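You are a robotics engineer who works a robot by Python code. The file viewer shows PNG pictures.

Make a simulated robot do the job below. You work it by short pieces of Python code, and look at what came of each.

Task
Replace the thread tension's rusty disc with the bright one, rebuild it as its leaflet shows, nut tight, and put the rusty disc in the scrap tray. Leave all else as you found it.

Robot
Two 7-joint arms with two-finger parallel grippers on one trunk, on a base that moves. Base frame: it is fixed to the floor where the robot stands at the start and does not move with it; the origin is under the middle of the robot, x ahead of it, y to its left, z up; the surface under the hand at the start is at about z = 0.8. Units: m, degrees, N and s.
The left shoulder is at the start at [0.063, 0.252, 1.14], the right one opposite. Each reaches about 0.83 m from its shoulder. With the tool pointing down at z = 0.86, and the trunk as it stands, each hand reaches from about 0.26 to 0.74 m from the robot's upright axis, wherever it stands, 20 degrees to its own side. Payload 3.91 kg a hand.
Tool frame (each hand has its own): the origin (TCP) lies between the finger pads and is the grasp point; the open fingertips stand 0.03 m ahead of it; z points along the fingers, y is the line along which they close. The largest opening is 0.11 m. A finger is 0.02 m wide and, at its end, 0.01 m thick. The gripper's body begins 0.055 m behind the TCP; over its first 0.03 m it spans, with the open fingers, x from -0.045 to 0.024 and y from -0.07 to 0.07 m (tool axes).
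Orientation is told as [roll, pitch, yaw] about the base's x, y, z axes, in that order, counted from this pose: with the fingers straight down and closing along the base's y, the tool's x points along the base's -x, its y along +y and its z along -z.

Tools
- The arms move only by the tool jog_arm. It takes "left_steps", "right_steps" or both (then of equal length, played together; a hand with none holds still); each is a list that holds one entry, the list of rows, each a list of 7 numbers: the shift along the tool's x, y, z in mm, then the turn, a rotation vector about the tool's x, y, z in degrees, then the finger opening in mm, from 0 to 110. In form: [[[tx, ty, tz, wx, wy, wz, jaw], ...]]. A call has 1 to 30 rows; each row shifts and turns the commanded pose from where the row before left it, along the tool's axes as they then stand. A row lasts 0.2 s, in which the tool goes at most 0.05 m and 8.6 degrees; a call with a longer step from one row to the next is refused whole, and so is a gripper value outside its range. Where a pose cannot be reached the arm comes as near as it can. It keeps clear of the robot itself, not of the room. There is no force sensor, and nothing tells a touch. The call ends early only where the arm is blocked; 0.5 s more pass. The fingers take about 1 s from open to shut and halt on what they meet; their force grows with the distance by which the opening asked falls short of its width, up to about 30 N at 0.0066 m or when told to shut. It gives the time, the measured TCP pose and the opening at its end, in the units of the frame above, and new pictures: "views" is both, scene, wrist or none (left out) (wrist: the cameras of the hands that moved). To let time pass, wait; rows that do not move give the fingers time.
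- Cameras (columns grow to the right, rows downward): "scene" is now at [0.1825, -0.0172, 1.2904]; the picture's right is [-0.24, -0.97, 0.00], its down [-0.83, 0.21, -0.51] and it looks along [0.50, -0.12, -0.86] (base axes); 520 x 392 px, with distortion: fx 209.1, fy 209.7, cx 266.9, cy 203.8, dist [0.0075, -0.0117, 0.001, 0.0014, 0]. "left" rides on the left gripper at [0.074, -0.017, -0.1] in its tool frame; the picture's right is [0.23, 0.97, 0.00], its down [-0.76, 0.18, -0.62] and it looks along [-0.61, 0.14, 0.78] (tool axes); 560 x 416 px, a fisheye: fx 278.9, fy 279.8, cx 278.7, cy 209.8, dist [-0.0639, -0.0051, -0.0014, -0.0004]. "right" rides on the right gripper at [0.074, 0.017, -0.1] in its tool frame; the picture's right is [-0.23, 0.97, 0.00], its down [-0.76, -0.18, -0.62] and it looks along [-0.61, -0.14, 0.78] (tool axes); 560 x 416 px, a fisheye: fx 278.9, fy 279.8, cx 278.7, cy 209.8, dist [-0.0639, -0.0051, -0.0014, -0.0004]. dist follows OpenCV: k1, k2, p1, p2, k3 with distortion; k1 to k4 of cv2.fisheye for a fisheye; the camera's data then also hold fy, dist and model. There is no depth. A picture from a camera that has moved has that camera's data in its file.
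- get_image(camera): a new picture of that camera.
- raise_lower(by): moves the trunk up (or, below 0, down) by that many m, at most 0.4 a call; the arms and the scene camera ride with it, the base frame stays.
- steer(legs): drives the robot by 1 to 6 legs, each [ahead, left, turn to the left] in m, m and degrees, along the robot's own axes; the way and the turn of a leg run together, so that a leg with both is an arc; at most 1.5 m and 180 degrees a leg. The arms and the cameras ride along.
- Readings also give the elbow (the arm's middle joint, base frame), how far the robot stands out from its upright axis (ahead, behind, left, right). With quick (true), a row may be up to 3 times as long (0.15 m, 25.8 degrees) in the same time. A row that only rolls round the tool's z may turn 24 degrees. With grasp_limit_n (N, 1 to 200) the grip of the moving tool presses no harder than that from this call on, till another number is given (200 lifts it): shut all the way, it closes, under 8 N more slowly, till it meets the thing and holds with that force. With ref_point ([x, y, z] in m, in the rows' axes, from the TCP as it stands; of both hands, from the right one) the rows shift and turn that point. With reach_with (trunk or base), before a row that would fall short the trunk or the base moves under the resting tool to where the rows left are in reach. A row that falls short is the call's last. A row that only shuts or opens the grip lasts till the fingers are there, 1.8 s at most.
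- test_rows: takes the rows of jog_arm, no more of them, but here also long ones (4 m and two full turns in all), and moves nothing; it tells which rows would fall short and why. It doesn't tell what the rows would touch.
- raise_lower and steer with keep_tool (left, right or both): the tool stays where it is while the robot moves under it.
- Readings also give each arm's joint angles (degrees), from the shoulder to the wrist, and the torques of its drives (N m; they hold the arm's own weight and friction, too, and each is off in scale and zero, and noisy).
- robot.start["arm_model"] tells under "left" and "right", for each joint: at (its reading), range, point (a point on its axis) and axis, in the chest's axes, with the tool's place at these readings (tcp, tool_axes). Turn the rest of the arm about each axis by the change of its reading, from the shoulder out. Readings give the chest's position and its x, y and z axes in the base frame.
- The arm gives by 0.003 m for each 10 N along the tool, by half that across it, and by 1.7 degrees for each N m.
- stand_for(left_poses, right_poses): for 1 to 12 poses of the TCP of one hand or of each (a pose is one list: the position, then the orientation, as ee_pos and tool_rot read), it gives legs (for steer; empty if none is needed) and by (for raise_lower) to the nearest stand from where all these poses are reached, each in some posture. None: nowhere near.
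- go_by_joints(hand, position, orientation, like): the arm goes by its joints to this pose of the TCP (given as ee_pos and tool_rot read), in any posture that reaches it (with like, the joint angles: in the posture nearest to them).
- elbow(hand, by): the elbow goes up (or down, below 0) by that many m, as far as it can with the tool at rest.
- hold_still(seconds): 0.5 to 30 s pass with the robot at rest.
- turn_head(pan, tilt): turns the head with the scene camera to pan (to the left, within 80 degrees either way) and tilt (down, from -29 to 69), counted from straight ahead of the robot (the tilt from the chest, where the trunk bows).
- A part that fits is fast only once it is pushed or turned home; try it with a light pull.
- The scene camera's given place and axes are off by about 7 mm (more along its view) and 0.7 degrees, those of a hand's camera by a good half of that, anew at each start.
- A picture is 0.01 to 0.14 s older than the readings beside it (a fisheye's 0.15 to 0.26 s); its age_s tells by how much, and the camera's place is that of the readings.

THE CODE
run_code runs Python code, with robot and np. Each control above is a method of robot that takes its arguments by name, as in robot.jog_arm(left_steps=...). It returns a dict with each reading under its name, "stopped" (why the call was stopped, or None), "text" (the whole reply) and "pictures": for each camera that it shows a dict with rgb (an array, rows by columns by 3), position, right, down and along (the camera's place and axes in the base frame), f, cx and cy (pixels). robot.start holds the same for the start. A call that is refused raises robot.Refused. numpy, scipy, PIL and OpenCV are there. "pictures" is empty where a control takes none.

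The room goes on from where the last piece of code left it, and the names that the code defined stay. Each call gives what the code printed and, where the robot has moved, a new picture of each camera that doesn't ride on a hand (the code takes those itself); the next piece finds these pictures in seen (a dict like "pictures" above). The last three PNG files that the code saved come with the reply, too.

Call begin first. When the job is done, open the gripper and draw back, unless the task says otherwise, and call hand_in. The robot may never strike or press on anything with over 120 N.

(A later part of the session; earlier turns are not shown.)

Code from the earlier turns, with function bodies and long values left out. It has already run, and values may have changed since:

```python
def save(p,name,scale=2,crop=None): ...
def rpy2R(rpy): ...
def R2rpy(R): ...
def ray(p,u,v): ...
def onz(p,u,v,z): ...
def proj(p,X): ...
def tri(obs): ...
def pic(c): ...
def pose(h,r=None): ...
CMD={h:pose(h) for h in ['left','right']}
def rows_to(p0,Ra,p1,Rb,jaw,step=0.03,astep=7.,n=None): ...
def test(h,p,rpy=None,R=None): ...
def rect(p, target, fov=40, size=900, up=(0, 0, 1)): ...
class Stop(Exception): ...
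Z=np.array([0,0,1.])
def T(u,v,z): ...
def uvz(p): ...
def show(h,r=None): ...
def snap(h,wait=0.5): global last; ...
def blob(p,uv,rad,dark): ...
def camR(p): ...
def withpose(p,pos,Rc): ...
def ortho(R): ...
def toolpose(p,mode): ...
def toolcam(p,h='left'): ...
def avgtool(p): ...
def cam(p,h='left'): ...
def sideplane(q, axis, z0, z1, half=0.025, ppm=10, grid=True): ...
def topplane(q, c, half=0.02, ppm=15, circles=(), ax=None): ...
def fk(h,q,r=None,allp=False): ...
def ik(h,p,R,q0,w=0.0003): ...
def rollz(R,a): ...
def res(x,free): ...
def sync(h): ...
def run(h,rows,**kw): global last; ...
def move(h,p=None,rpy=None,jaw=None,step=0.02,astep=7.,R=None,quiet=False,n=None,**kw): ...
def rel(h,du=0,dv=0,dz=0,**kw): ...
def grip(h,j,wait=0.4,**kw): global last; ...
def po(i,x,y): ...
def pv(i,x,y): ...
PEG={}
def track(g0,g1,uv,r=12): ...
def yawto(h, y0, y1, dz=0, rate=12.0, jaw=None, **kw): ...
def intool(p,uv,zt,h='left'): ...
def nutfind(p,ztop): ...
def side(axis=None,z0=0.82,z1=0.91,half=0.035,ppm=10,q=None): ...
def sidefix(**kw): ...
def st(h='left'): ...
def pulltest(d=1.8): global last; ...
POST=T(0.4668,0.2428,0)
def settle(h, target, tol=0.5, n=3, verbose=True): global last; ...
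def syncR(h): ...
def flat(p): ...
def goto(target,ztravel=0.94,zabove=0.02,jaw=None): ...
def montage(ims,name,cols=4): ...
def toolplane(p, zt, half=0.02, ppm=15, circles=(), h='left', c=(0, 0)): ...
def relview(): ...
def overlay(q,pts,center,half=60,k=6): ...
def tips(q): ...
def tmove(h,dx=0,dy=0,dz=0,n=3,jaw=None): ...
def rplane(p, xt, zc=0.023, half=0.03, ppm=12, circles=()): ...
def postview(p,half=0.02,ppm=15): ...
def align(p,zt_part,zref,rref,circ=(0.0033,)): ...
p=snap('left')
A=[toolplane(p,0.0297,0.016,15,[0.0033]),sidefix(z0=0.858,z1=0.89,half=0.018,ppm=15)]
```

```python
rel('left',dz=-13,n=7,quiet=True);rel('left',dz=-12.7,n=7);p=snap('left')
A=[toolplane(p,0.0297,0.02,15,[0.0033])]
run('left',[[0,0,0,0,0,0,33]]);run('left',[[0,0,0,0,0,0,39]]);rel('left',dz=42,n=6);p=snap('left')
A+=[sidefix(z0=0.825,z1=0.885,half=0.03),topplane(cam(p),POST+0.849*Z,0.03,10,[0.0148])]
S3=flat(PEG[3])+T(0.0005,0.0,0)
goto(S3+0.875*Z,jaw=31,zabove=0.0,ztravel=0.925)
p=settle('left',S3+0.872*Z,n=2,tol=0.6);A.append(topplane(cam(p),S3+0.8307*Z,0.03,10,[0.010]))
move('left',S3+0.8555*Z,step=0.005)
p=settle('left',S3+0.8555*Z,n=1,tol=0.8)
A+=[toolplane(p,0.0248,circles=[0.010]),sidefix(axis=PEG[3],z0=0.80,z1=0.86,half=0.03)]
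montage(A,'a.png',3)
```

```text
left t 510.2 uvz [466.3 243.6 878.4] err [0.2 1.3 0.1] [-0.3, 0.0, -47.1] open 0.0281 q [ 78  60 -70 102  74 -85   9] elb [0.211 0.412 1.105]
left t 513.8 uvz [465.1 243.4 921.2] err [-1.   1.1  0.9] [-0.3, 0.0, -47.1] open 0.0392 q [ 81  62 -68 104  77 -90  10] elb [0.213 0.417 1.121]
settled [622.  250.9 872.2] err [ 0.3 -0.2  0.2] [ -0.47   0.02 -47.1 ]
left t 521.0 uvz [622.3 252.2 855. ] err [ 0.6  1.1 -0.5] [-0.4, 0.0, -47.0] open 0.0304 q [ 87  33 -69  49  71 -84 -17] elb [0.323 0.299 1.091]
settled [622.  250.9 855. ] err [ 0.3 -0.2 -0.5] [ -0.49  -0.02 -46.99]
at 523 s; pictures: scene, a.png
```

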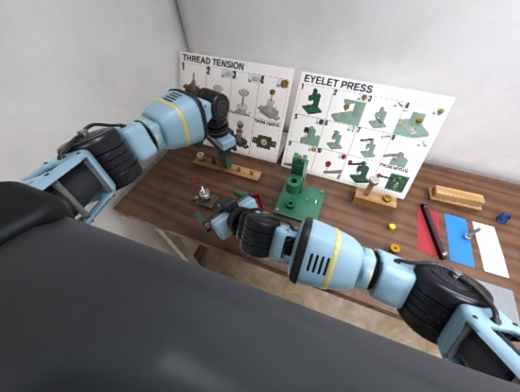

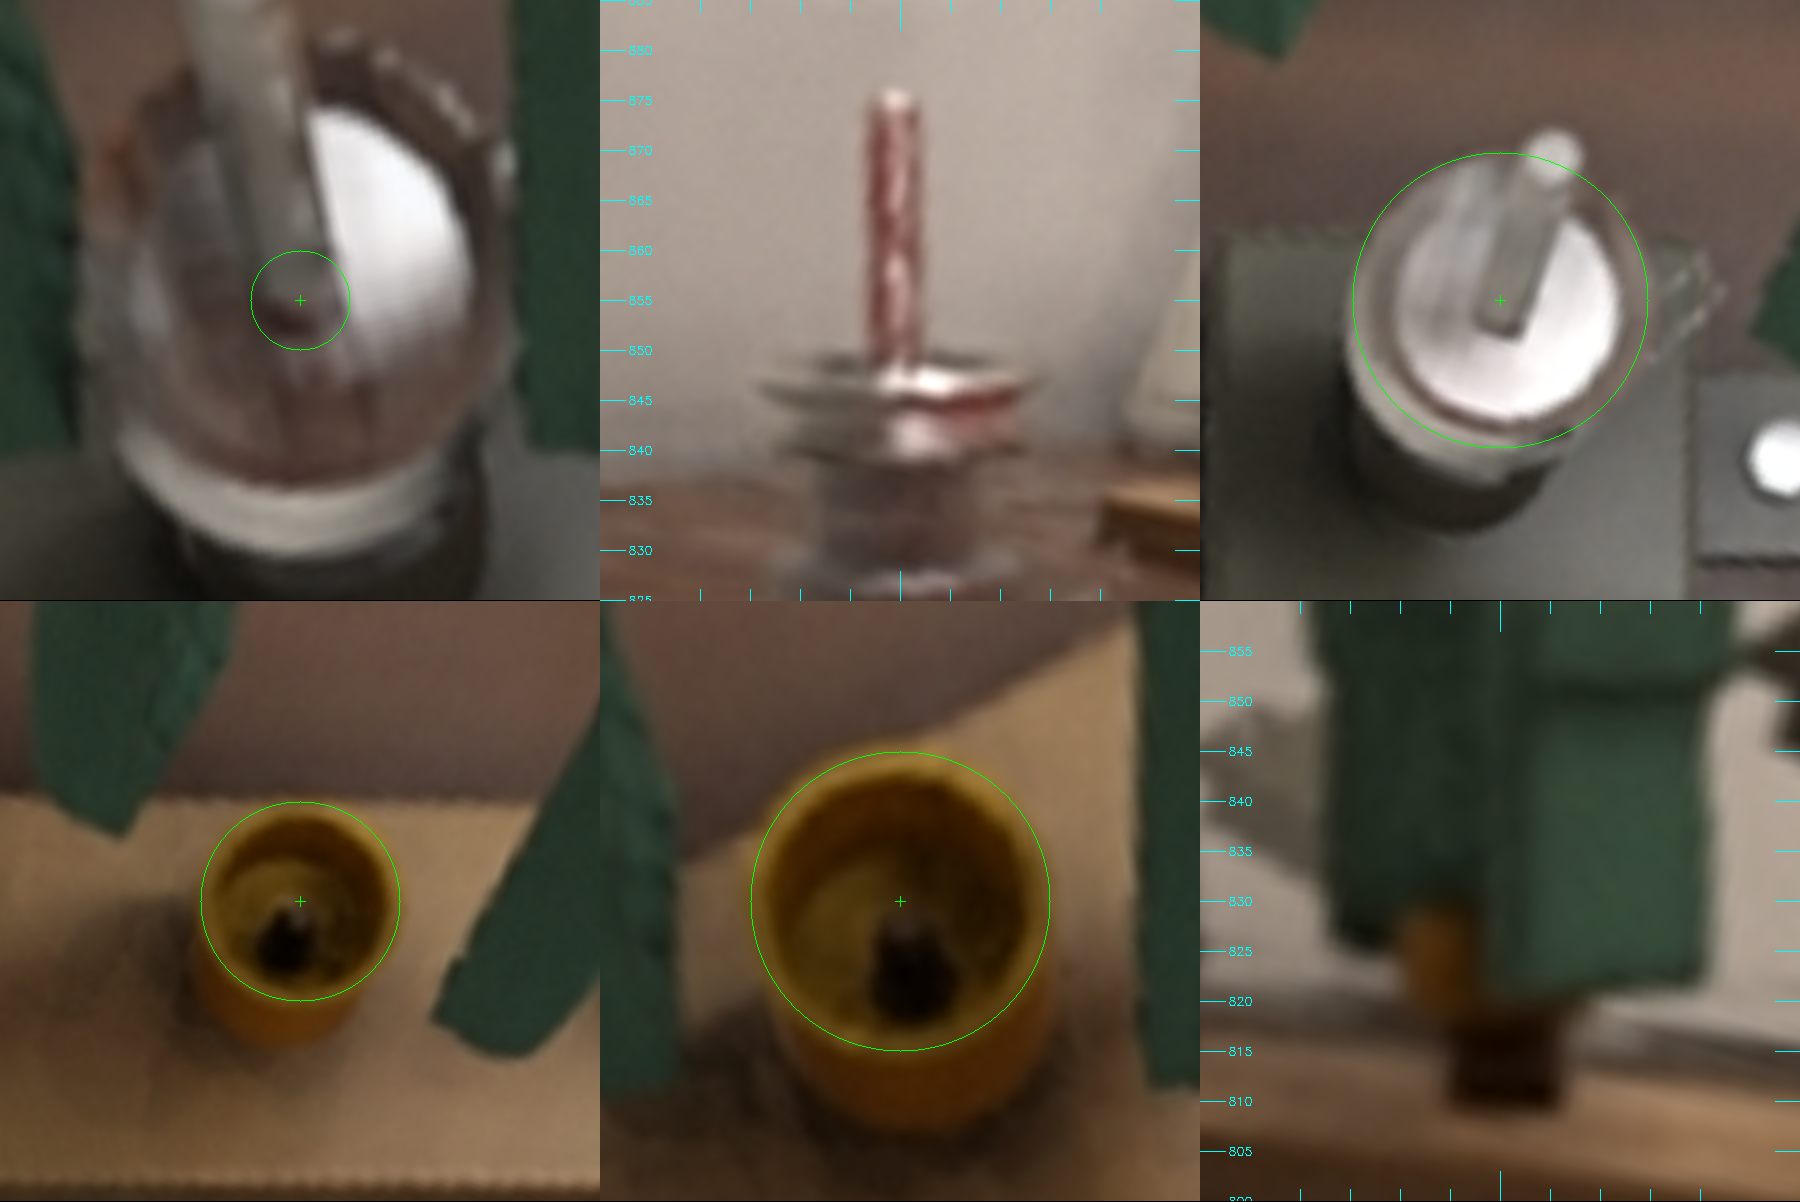

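```python
grip('left',25,wait=0)
grip('left',0,grasp_limit_n=8,wait=1.0)
p=snap('left');print(uvz(cam(p)['tp'])*1000)
rel('left',dz=15,n=6,quiet=True)
CMD['left']=(CMD['left'][0],rpy2R([-0.4,0,-47.05]))
goto(POST+0.93*Z,zabove=0.0,ztravel=0.93)
p=settle('left',POST+0.928*Z,n=2,tol=0.6)
move('left',POST+0.914*Z,step=0.006)
p=snap('left');montage(align(p,0.0337,0.8478,0.011),'a.png',3)
```

```text
left opening 0.0247 uvz [621.6 251.1 855.1] tq [23.49, 3.28, 6.62, 2.88, -0.09, 0.18, 0.04]
left opening 0.0199 uvz [621.6 251.1 855.1] tq [23.25, 2.96, 6.77, 2.75, -0.09, 0.21, 0.04]
[622.0570585  250.90102571 854.98553507]
settled [467.4 242.7 927.9] err [ 0.6 -0.1 -0.1] [ -0.08  -0.18 -47.01]
left t 532.9 uvz [465.6 242.5 912. ] err [-1.2 -0.3 -2. ] [-0.1, -0.2, -47.0] open 0.0199 q [ 80  61 -67 104  75 -89  10] elb [0.21  0.417 1.113]
tcp [466.2 242.1 912.3] [ -0.09  -0.19 -47.01] open 0.0199
at 533 s; pictures: scene, a.png
```

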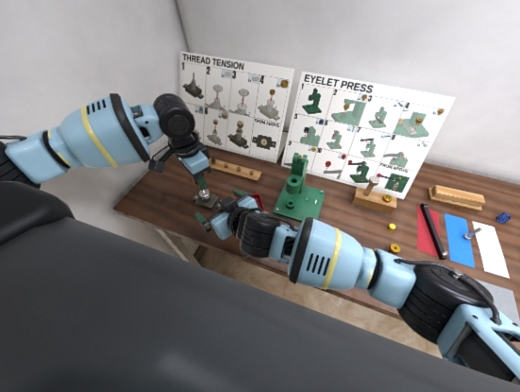

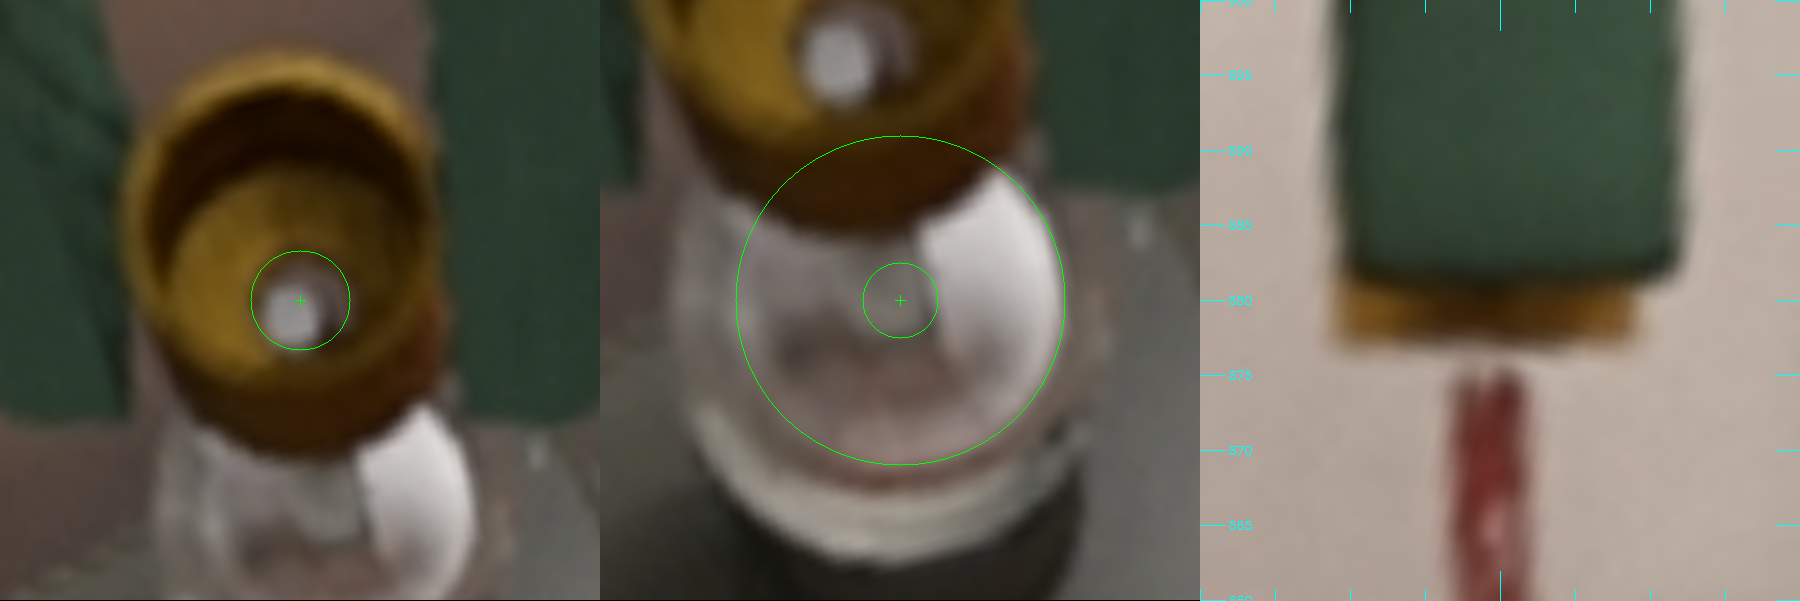

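```python
tmove('left',-0.2,1.0,0.0,n=2);p=snap('left')
A=[toolplane(p,0.0337,0.016,15,[0.0033]),sidefix(z0=0.858,z1=0.89,half=0.018,ppm=15)]
montage(A,'a.png',2)
```

```text
left t 534.0 uvz [466.8 243.9 911.9] err [-0.7  0.4 -2.1] [-0.1, -0.2, -47.0] open 0.0199 q [ 80  61 -67 104  75 -89  10] elb [0.21  0.417 1.113]
at 535 s; pictures: scene, a.png
```

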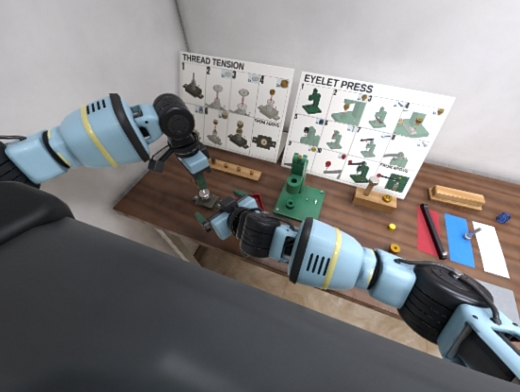

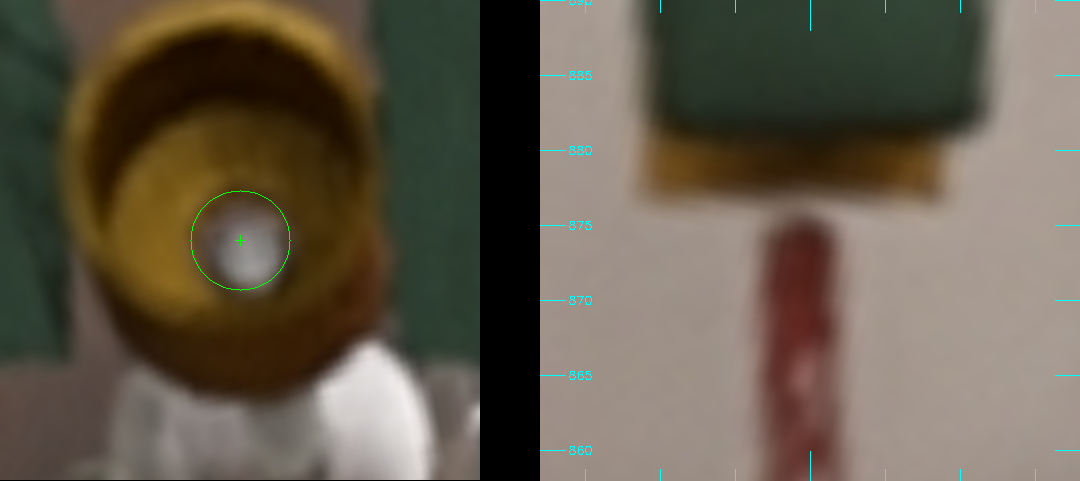

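```python
tmove('left',-0.4,0,0.0,n=1);tmove('left',0,0,6,n=6);p=snap('left')
A=[toolplane(p,0.0337,0.016,15,[0.0033]),sidefix(z0=0.858,z1=0.89,half=0.018,ppm=15)]
montage(A,'a.png',2)
```

```text
left t 535.2 uvz [467.7 242.7 912.1] err [-0.2 -0.6 -1.9] [-0.1, -0.2, -47.0] open 0.0199 q [ 80  61 -67 104  75 -89  10] elb [0.215 0.417 1.111]
left t 536.6 uvz [466.7 241.9 908.8] err [-1.2 -1.5  0.8] [-0.1, -0.2, -47.0] open 0.0199 q [ 80  61 -68 103  75 -89  10] elb [0.212 0.414 1.116]
at 537 s; pictures: scene, a.png
```

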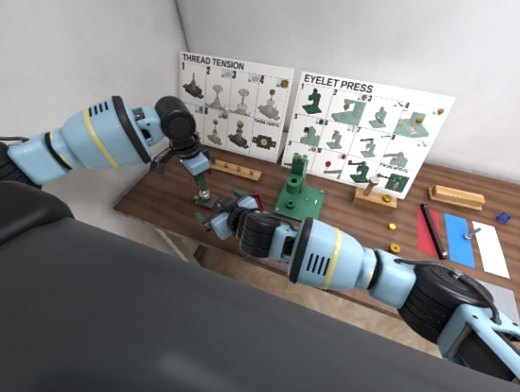

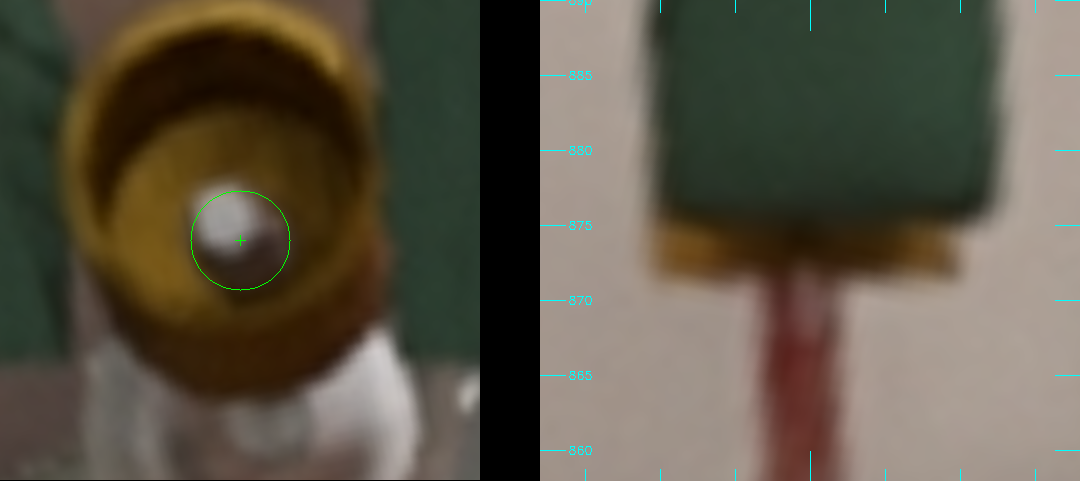

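```python
tmove('left',0,0.4,13,n=7);tmove('left',0,0,12,n=7);p=snap('left')
A=[sidefix(z0=0.825,z1=0.885,half=0.03)]
run('left',[[0,0,0,0,0,0,24]]);run('left',[[0,0,0,0,0,0,31]]);rel('left',dz=38,n=6);p=snap('left')
A+=[sidefix(z0=0.825,z1=0.885,half=0.03),topplane(cam(p),POST+0.8567*Z,0.03,10,[0.010])]
S4=flat(PEG[4])+T(0.0008,0.0006,0)
goto(S4+0.88*Z,jaw=26,zabove=0.0,ztravel=0.925)
p=settle('left',S4+0.878*Z,n=2,tol=0.6);A.append(topplane(cam(p),S4+0.838*Z,0.03,10,[0.005]))
move('left',S4+0.861*Z,step=0.005)
p=settle('left',S4+0.861*Z,n=1,tol=0.8)
A+=[toolplane(p,0.023,circles=[0.005]),sidefix(axis=PEG[4],z0=0.80,z1=0.86,half=0.03)]
montage(A,'a.png',3)
```

```text
left t 538.9 uvz [468.6 243.3 894.1] err [ 0.6 -0.4 -0.9] [-0.1, -0.2, -47.0] open 0.0199 q [ 80  61 -70 102  74 -86  10] elb [0.212 0.416 1.112]
left t 540.6 uvz [467.2 243.  881.5] err [-0.9 -0.7 -1.5] [-0.1, -0.2, -47.0] open 0.0199 q [ 78  60 -70 102  74 -85   9] elb [0.211 0.415 1.105]
left t 543.7 uvz [467.2 243.6 920.6] err [-0.8 -0.1 -0.4] [-0.1, -0.1, -47.0] open 0.0308 q [ 81  61 -68 104  76 -90  10] elb [0.212 0.42  1.117]
settled [621.6 301.7 879. ] err [-0.9  0.2  1. ] [  0.37  -0.11 -46.73]
left t 551.7 uvz [622.9 301.7 862.8] err [0.4 0.2 1.8] [0.4, -0.1, -46.7] open 0.027 q [ 88  36 -68  45  71 -83 -22] elb [0.318 0.311 1.101]
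settled [621.9 300.8 862.4] err [-0.6 -0.7  1.4] [  0.37  -0.05 -46.72]
at 553 s; pictures: scene, a.png
```

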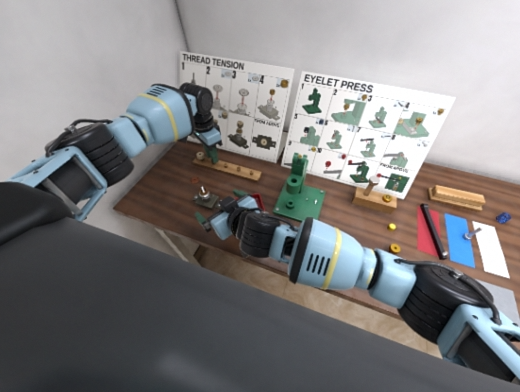

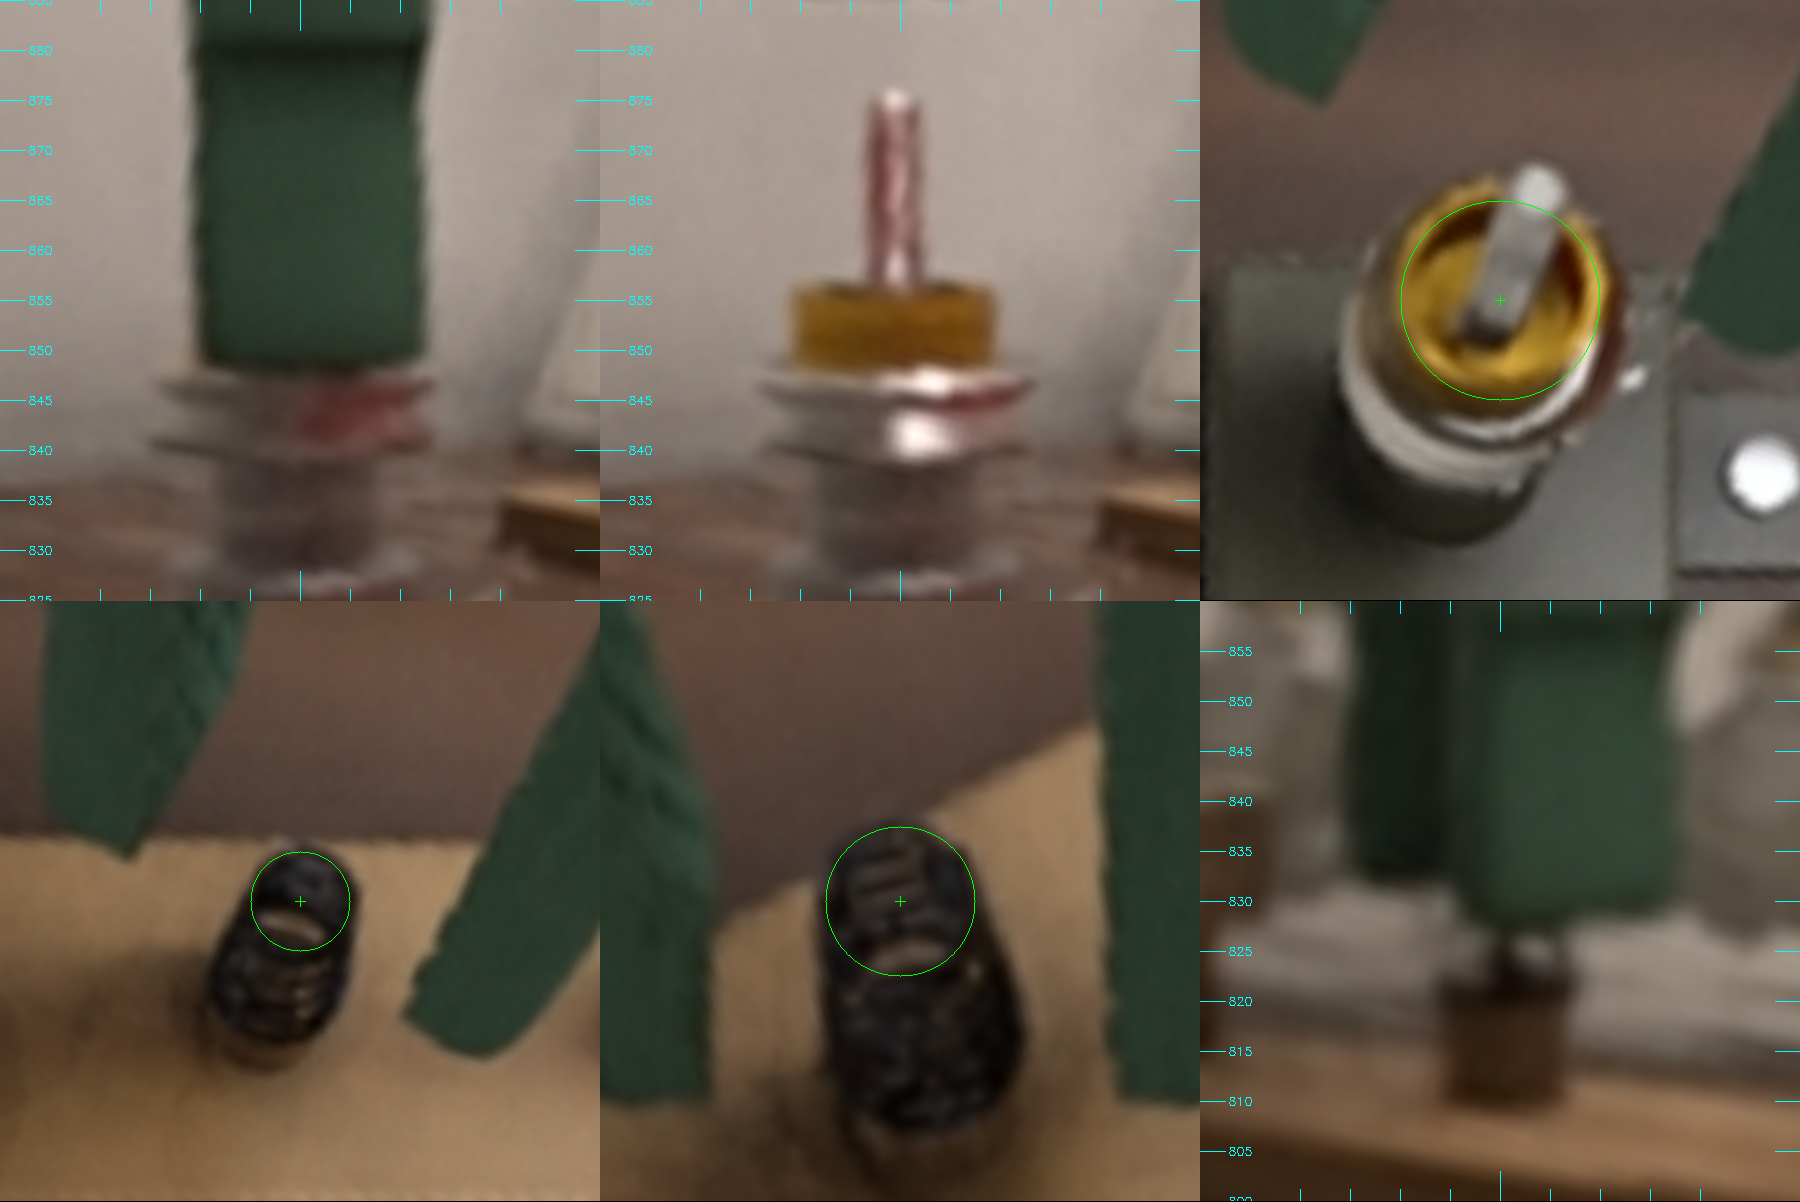

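```python
tmove('left',0,0.1,1.0,n=1,jaw=19)
grip('left',0,grasp_limit_n=7,wait=1.0)
p=snap('left');print(uvz(cam(p)['tp'])*1000)
rel('left',dz=15,n=6,quiet=True)
goto(POST+0.935*Z,zabove=0.0,ztravel=0.935)
p=settle('left',POST+0.932*Z,n=2,tol=0.6)
move('left',POST+0.920*Z,step=0.006)
p=snap('left');montage(align(p,0.023,0.8567,0.010,circ=(0.005,)),'a.png',3)
```

```text
left t 554.3 uvz [621.3 300.8 859.7] err [-1.2 -0.8 -0.3] [0.4, -0.1, -46.7] open 0.0237 q [ 88  36 -68  45  71 -83 -22] elb [0.314 0.311 1.097]
left opening 0.0132 uvz [621.3 300.8 859.7] tq [23.25, 3.69, 6.26, 2.48, -0.08, 0.2, 0.05]
[621.66904536 301.26093622 859.6022145 ]
settled [467.7 241.7 931.9] err [ 0.9 -1.1 -0.1] [  0.34  -0.06 -46.73]
left t 565.1 uvz [468.4 242.8 920.2] err [1.6 0.  0.2] [0.4, 0.0, -46.8] open 0.0132 q [ 81  61 -67 104  76 -90  10] elb [0.212 0.418 1.116]
tcp [468.3 242.6 919.7] [  0.33  -0.07 -46.74] open 0.0132
at 566 s; pictures: scene, a.png
```

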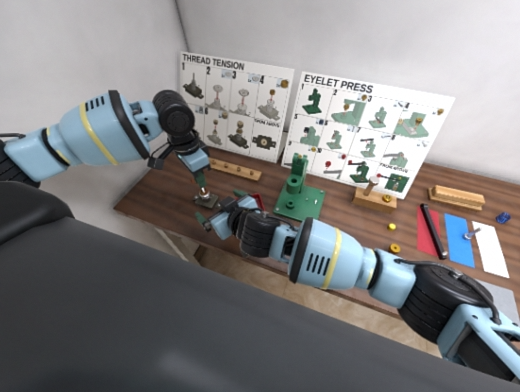

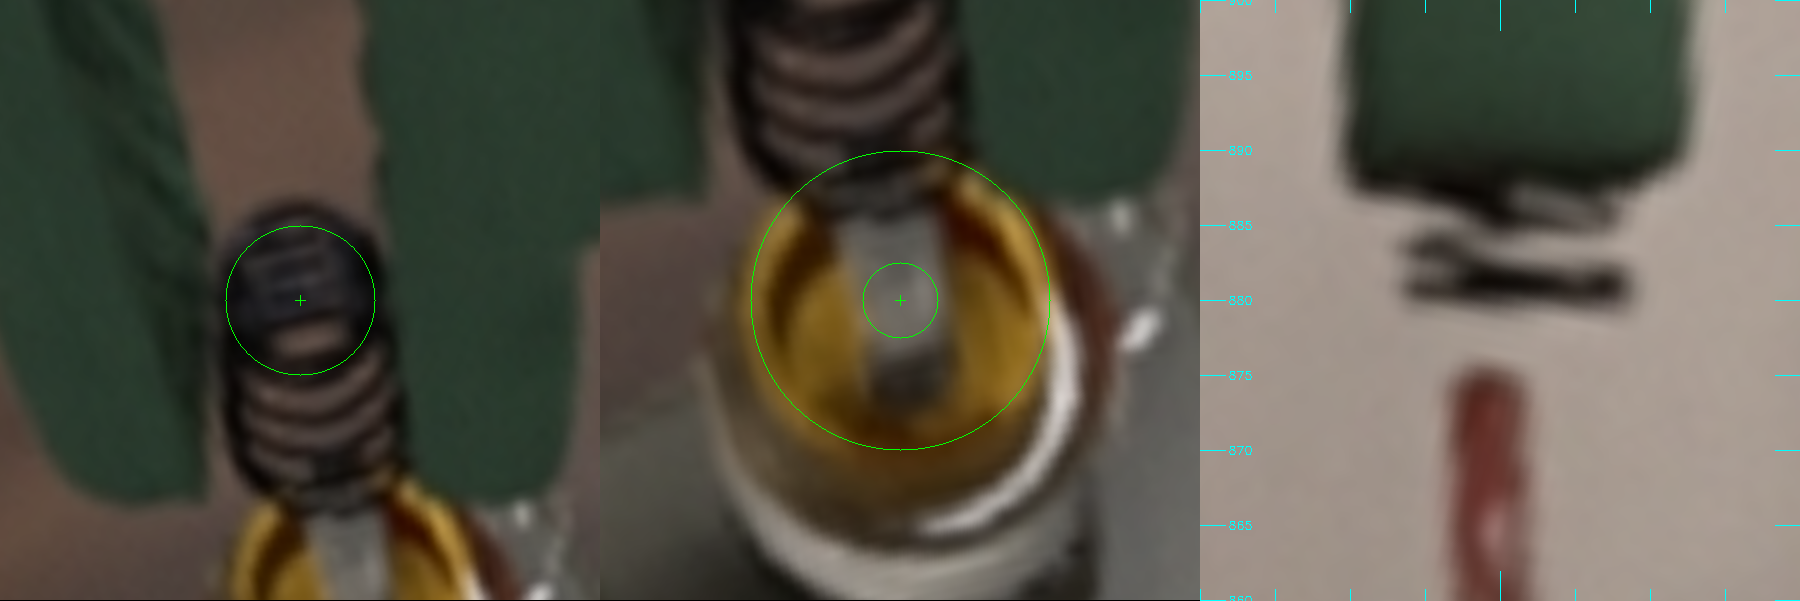

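```python
tmove('left',1.6,-0.2,2.0,n=2);p=snap('left')
A=align(p,0.0212,0.8567,0.010,circ=(0.005,))
montage(A,'a.png',3)
```

```text
left t 566.4 uvz [465.7 242.  917.6] err [ 0.4 -1.4 -0.4] [0.4, -0.1, -46.7] open 0.0132 q [ 81  61 -68 104  76 -90  10] elb [0.216 0.417 1.116]
tcp [466.1 242.2 918. ] [  0.33  -0.1  -46.71] open 0.0132
at 567 s; pictures: scene, a.png
```

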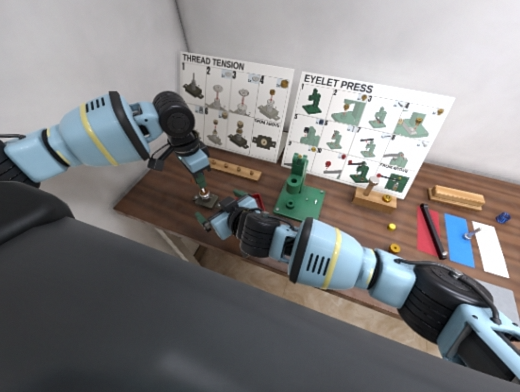

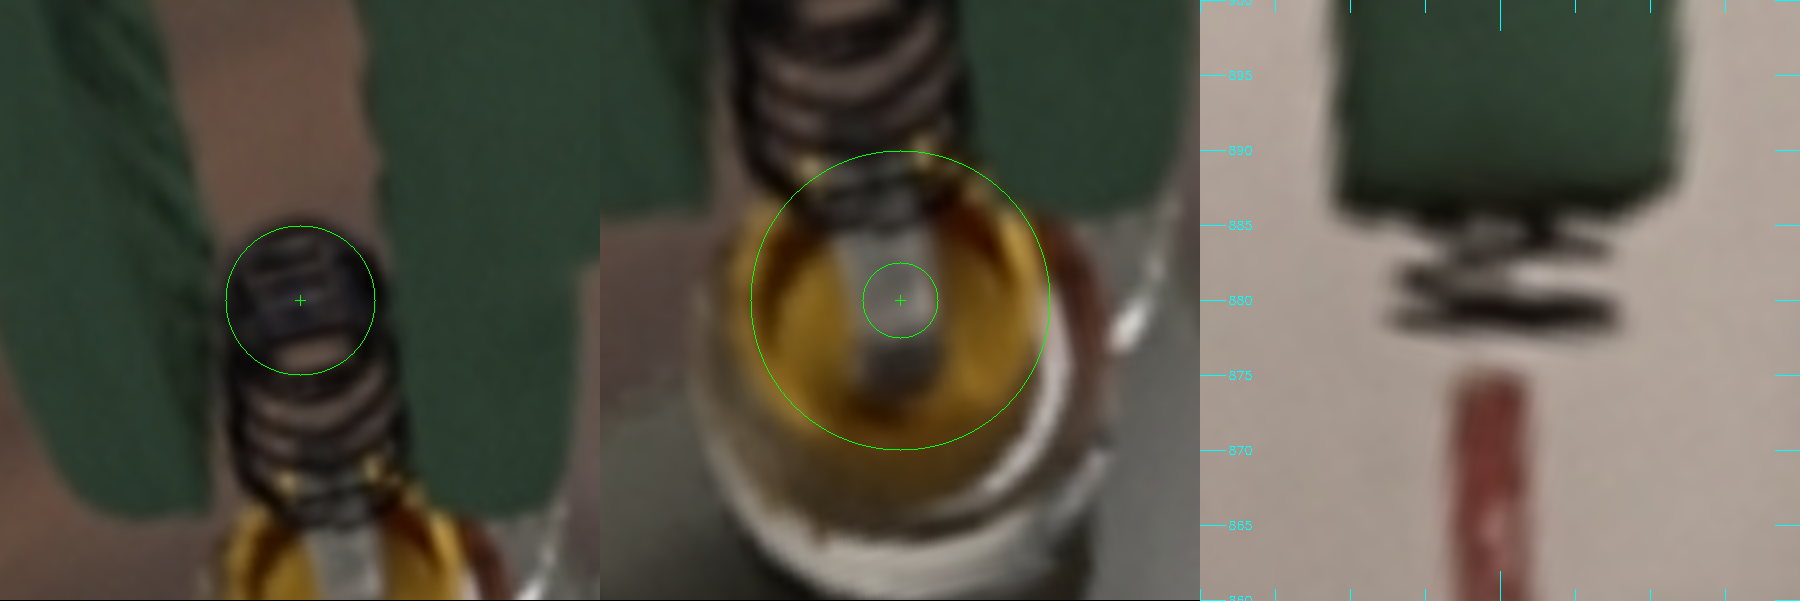

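```python
tmove('left',0.6,0.4,0,n=1);tmove('left',0,0,7,n=7);p=snap('left')
A=[toolplane(p,0.0212,0.016,15,[0.005]),sidefix(z0=0.85,z1=0.89,half=0.018,ppm=12)]
montage(A,'a.png',2)
```

```text
left t 567.2 uvz [465.8 242.2 917.6] err [ 0.8 -1.9 -0.4] [0.4, -0.1, -46.7] open 0.0132 q [ 81  61 -67 104  76 -90  10] elb [0.216 0.417 1.116]
left t 568.9 uvz [465.6 243.  910.8] err [ 0.6 -1.  -0.2] [0.4, -0.1, -46.7] open 0.0132 q [ 80  61 -68 104  75 -89  10] elb [0.211 0.419 1.112]
at 569 s; pictures: scene, a.png
```

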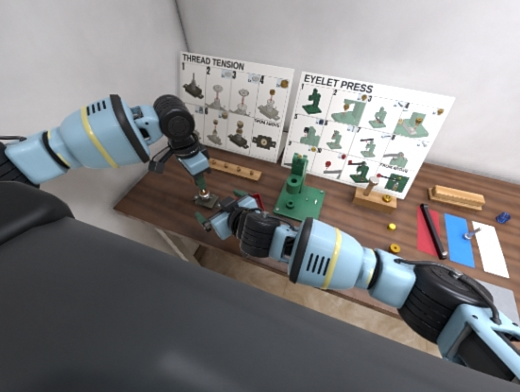

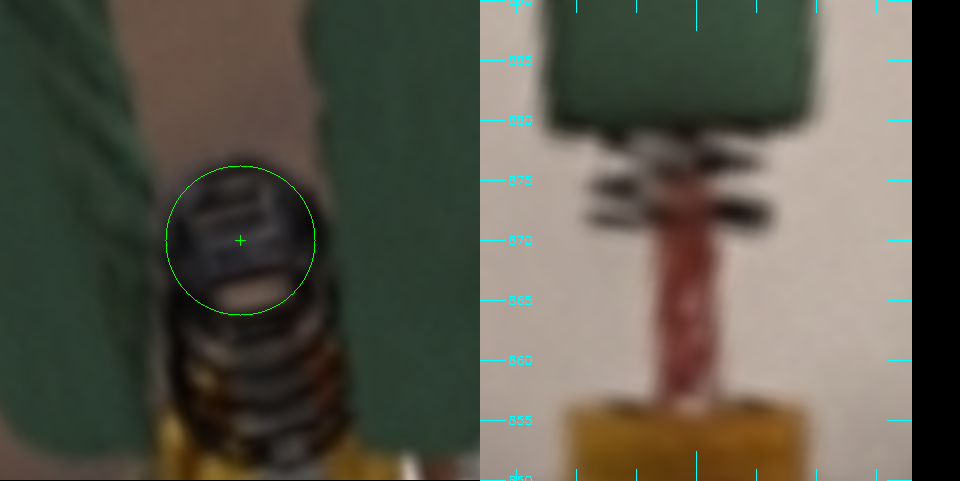

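```python
tmove('left',-0.5,0,0,n=1);tmove('left',0,0,13,n=8);p=snap('left')
A=[toolplane(p,0.0212,0.016,15,[0.005]),sidefix(z0=0.84,z1=0.88,half=0.018,ppm=12)]
montage(A,'a.png',2)
```

```text
left t 570.0 uvz [466.8 243.1 910. ] err [ 1.4 -0.7 -1. ] [0.4, 0.0, -46.7] open 0.0132 q [ 80  61 -68 104  75 -89  10] elb [0.214 0.416 1.112]
left t 571.8 uvz [466.4 241.8 898.3] err [ 0.9 -2.   0.3] [0.4, -0.1, -46.7] open 0.0132 q [ 79  61 -68 103  74 -88  10] elb [0.212 0.418 1.109]
at 572 s; pictures: scene, a.png
```

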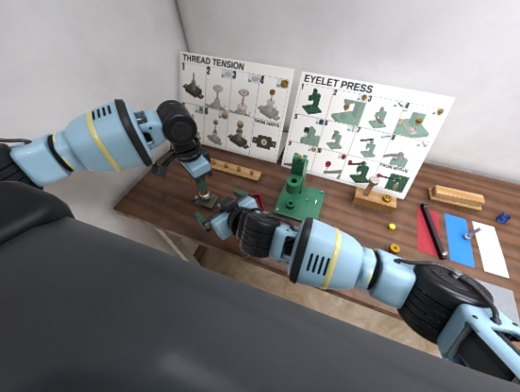

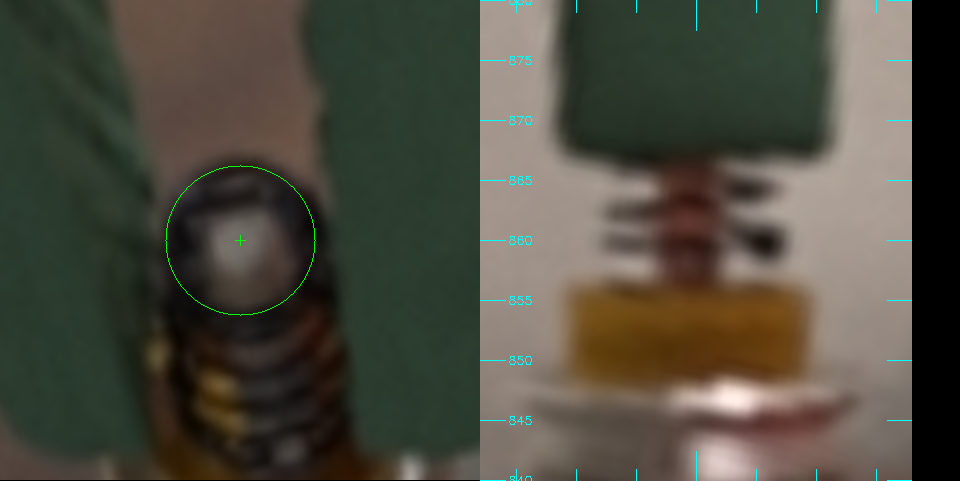

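```python
tmove('left',0.2,0,9.2,n=7);p=snap('left')
A=[sidefix(z0=0.825,z1=0.885,half=0.03)]
run('left',[[0,0,0,0,0,0,18]]);run('left',[[0,0,0,0,0,0,27]]);rel('left',dz=32,n=6);p=snap('left')
A+=[sidefix(z0=0.825,z1=0.885,half=0.03),topplane(cam(p),POST+0.8665*Z,0.03,10,[0.005])]
S5=flat(PEG[5])+T(0.0003,0.0003,0)
goto(S5+0.88*Z,jaw=38,zabove=0.0,ztravel=0.925)
p=settle('left',S5+0.880*Z,n=2,tol=0.6);A.append(topplane(cam(p),S5+0.8405*Z,0.03,10,[0.0127,0.0032]))
move('left',S5+0.856*Z,step=0.005)
p=settle('left',S5+0.856*Z,n=1,tol=0.8)
A+=[toolplane(p,0.0155,circles=[0.0127,0.0032]),sidefix(axis=PEG[5],z0=0.80,z1=0.86,half=0.03)]
montage(A,'a.png',3)
print(intool(p,blob(p,(273,182),10,True),cam(p)['tp'][2]-0.8405)*1000)
```

```text
left t 573.8 uvz [465.4 242.3 889.9] err [ 0.2 -1.7  1.1] [0.4, 0.0, -46.7] open 0.0132 q [ 78  60 -68 102  73 -87  10] elb [0.212 0.416 1.106]
left t 577.0 uvz [465.5 243.  922. ] err [ 0.2 -0.9  1.2] [0.4, -0.1, -46.7] open 0.0273 q [ 82  61 -68 104  76 -90  10] elb [0.213 0.417 1.119]
settled [620.3 350.5 878.9] err [-2.2 -0.5 -1.1] [  0.27   0.02 -46.73]
left t 585.4 uvz [619.9 351.6 855. ] err [-2.6  0.6 -1. ] [0.3, 0.0, -46.7] open 0.0385 q [ 88  34 -66  33  71 -81 -33] elb [0.322 0.308 1.1  ]
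settled [621.6 350.9 856.8] err [-0.9 -0.1  0.8] [  0.3   -0.01 -46.7 ]
[ 0.70743385 -0.24951688 16.29880645]
at 587 s; pictures: scene, a.png
```

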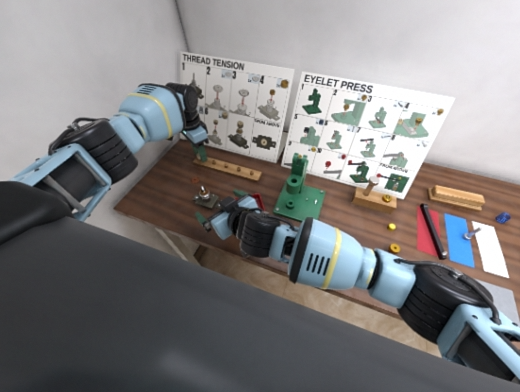

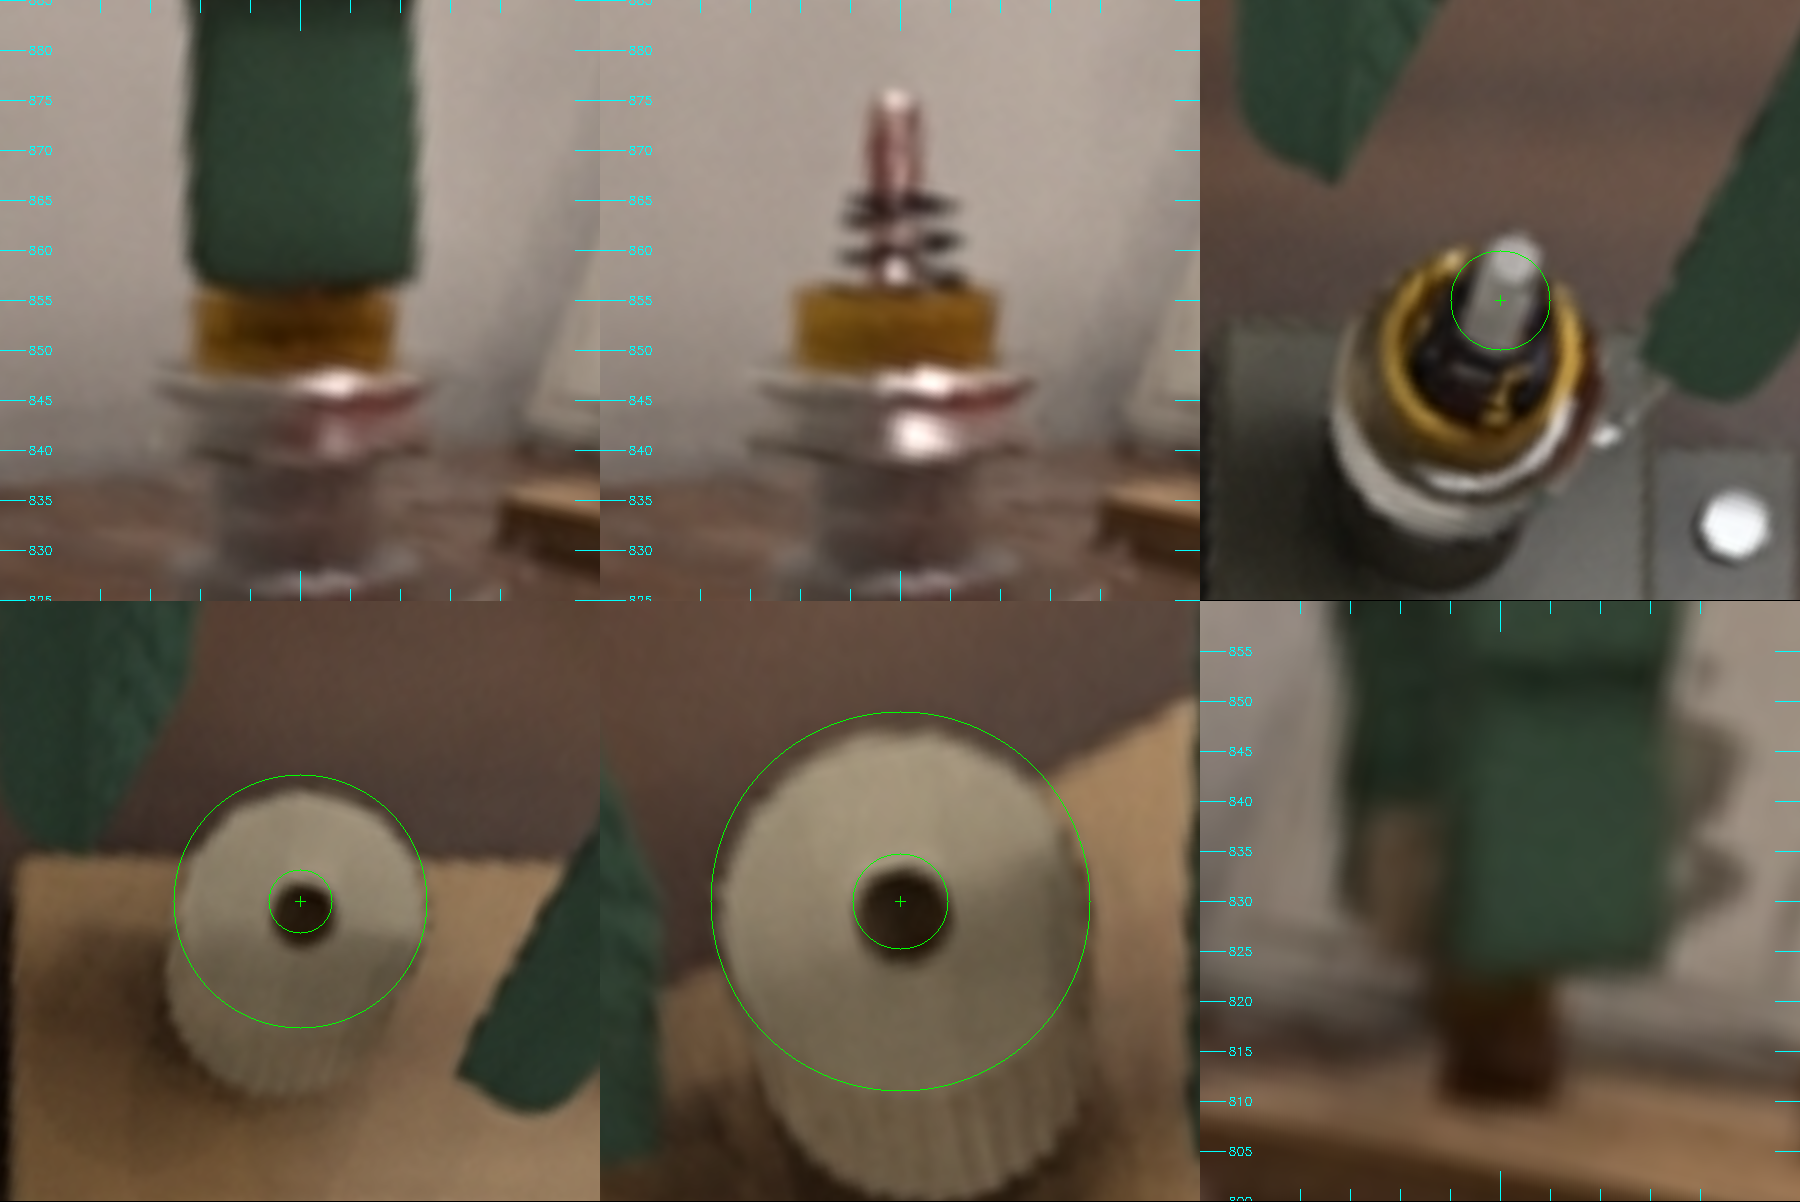

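```python
tmove('left',0.4,-0.2,0.8,n=1,jaw=30)
grip('left',0,grasp_limit_n=12,wait=1.0)
p=snap('left');print(uvz(cam(p)['tp'])*1000)
rel('left',dz=15,n=6,quiet=True)
grip('left',0,grasp_limit_n=30)
goto(POST+0.935*Z,zabove=0.0,ztravel=0.935)
yawto('left',-47,100,rate=12);YAW=100
p=settle('left',POST+0.932*Z,n=2,tol=0.6)
move('left',POST+0.916*Z,step=0.006)
p=snap('left');montage(align(p,0.0157,0.8567,0.010,circ=(0.0032,0.0125)),'a.png',3)
print(intool(p,blob(p,(273,182),10,True),0.0157)*1000)
```

```text
left t 587.5 uvz [621.6 350.8 856.2] err [-0.4 -0.3  1. ] [0.3, 0.0, -46.7] open 0.0322 q [ 88  34 -66  32  70 -81 -33] elb [0.322 0.302 1.102]
left opening 0.024 uvz [621.6 350.8 856.1] tq [23.4, 3.88, 5.13, 2.51, -0.12, 0.21, 0.04]
[621.73901222 351.32878897 855.85899674]
left opening 0.0234 uvz [622.3 349.9 870.5] tq [23.35, 3.37, 5.55, 2.08, -0.12, 0.21, 0.06]
settled [467.2 242.4 932.2] err [ 0.4 -0.4  0.2] [-0.03  0.17 99.94]
left t 602.5 uvz [466.9 242.7 916. ] err [ 0.1 -0.1  0. ] [0.0, 0.2, 99.9] open 0.0234 q [ 75  60 -60 104  73 -93 156] elb [0.211 0.415 1.101]
tcp [467.4 243.  915.3] [ 0.01  0.17 99.94] open 0.0234
[-0.26453747  0.19356083 15.7       ]
at 603 s; pictures: scene, a.png
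```

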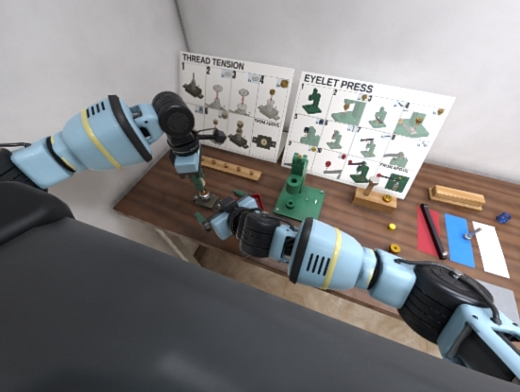

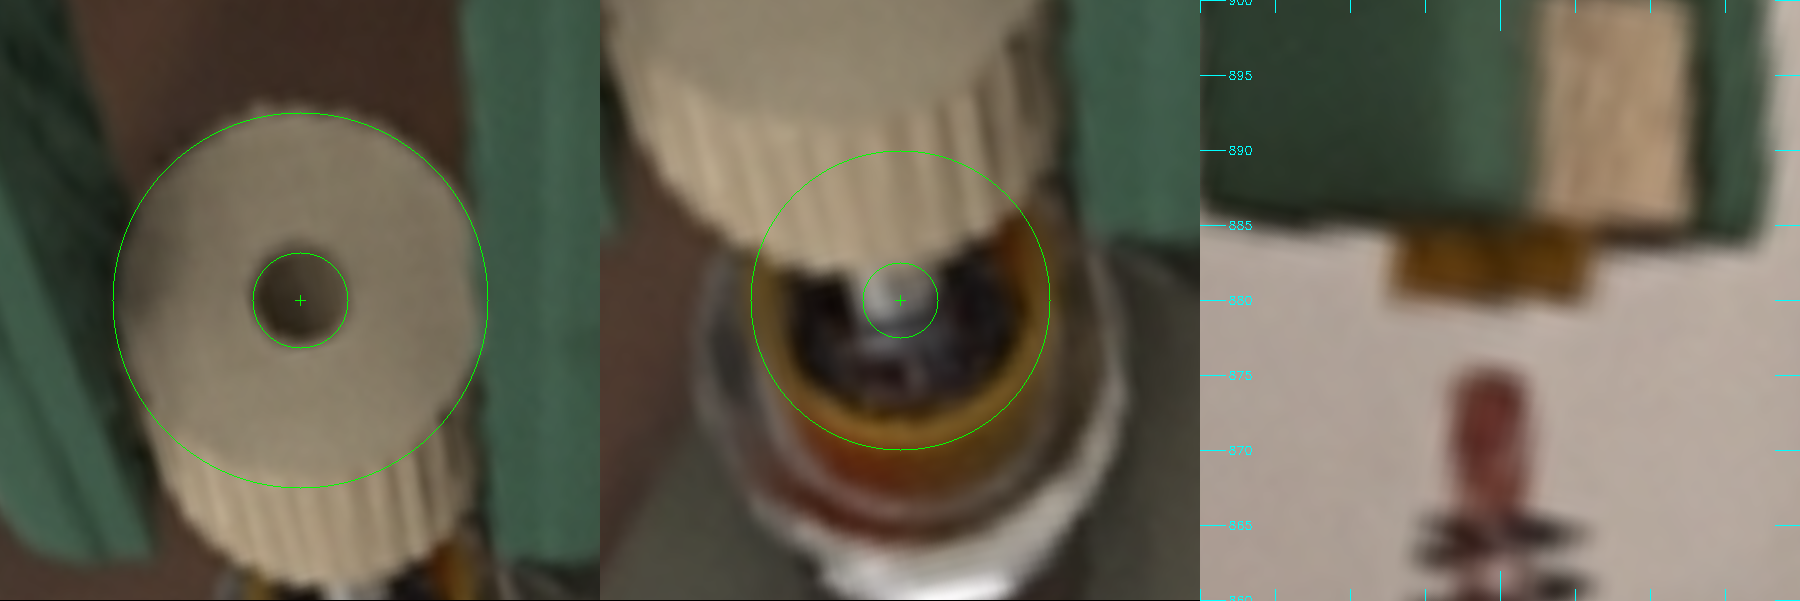

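```python
A=[]
for d in (6.5,3.5):
    tmove('left',0,0,d,n=6);last=robot.hold_still(seconds=0.5);st()
    A.append(sidefix(z0=0.855,z1=0.90,half=0.022,ppm=13))
montage(A,'a.png',2)
```

```text
left t 604.2 uvz [465.7 242.9 910.5] err [-1.1  0.1  1. ] [0.0, 0.2, 99.9] open 0.0234 q [ 74  60 -60 104  73 -92 156] elb [0.209 0.414 1.097]
t 604.7 uvz [465.7 242.9 910.3] err [-1.1  0.1  0.8] [0.0, 0.2, 99.9] cmdyaw 100.0 open 0.0234 j7 155.7 tq [16.51, 6.36, 8.95, 2.64, -0.12, 0.27, 0.03]
left t 606.2 uvz [467.1 242.2 905.7] err [ 0.3 -0.6 -0.3] [0.1, 0.1, 99.8] open 0.0237 q [ 74  59 -60 103  72 -92 156] elb [0.211 0.413 1.096]
t 606.7 uvz [467.1 242.2 905.7] err [ 0.3 -0.6 -0.3] [0.1, 0.2, 99.8] cmdyaw 100.0 open 0.0236 j7 155.6 tq [16.85, 6.89, 9.33, 2.45, -0.43, 0.2, 0.07]
at 607 s; pictures: scene, a.png
```

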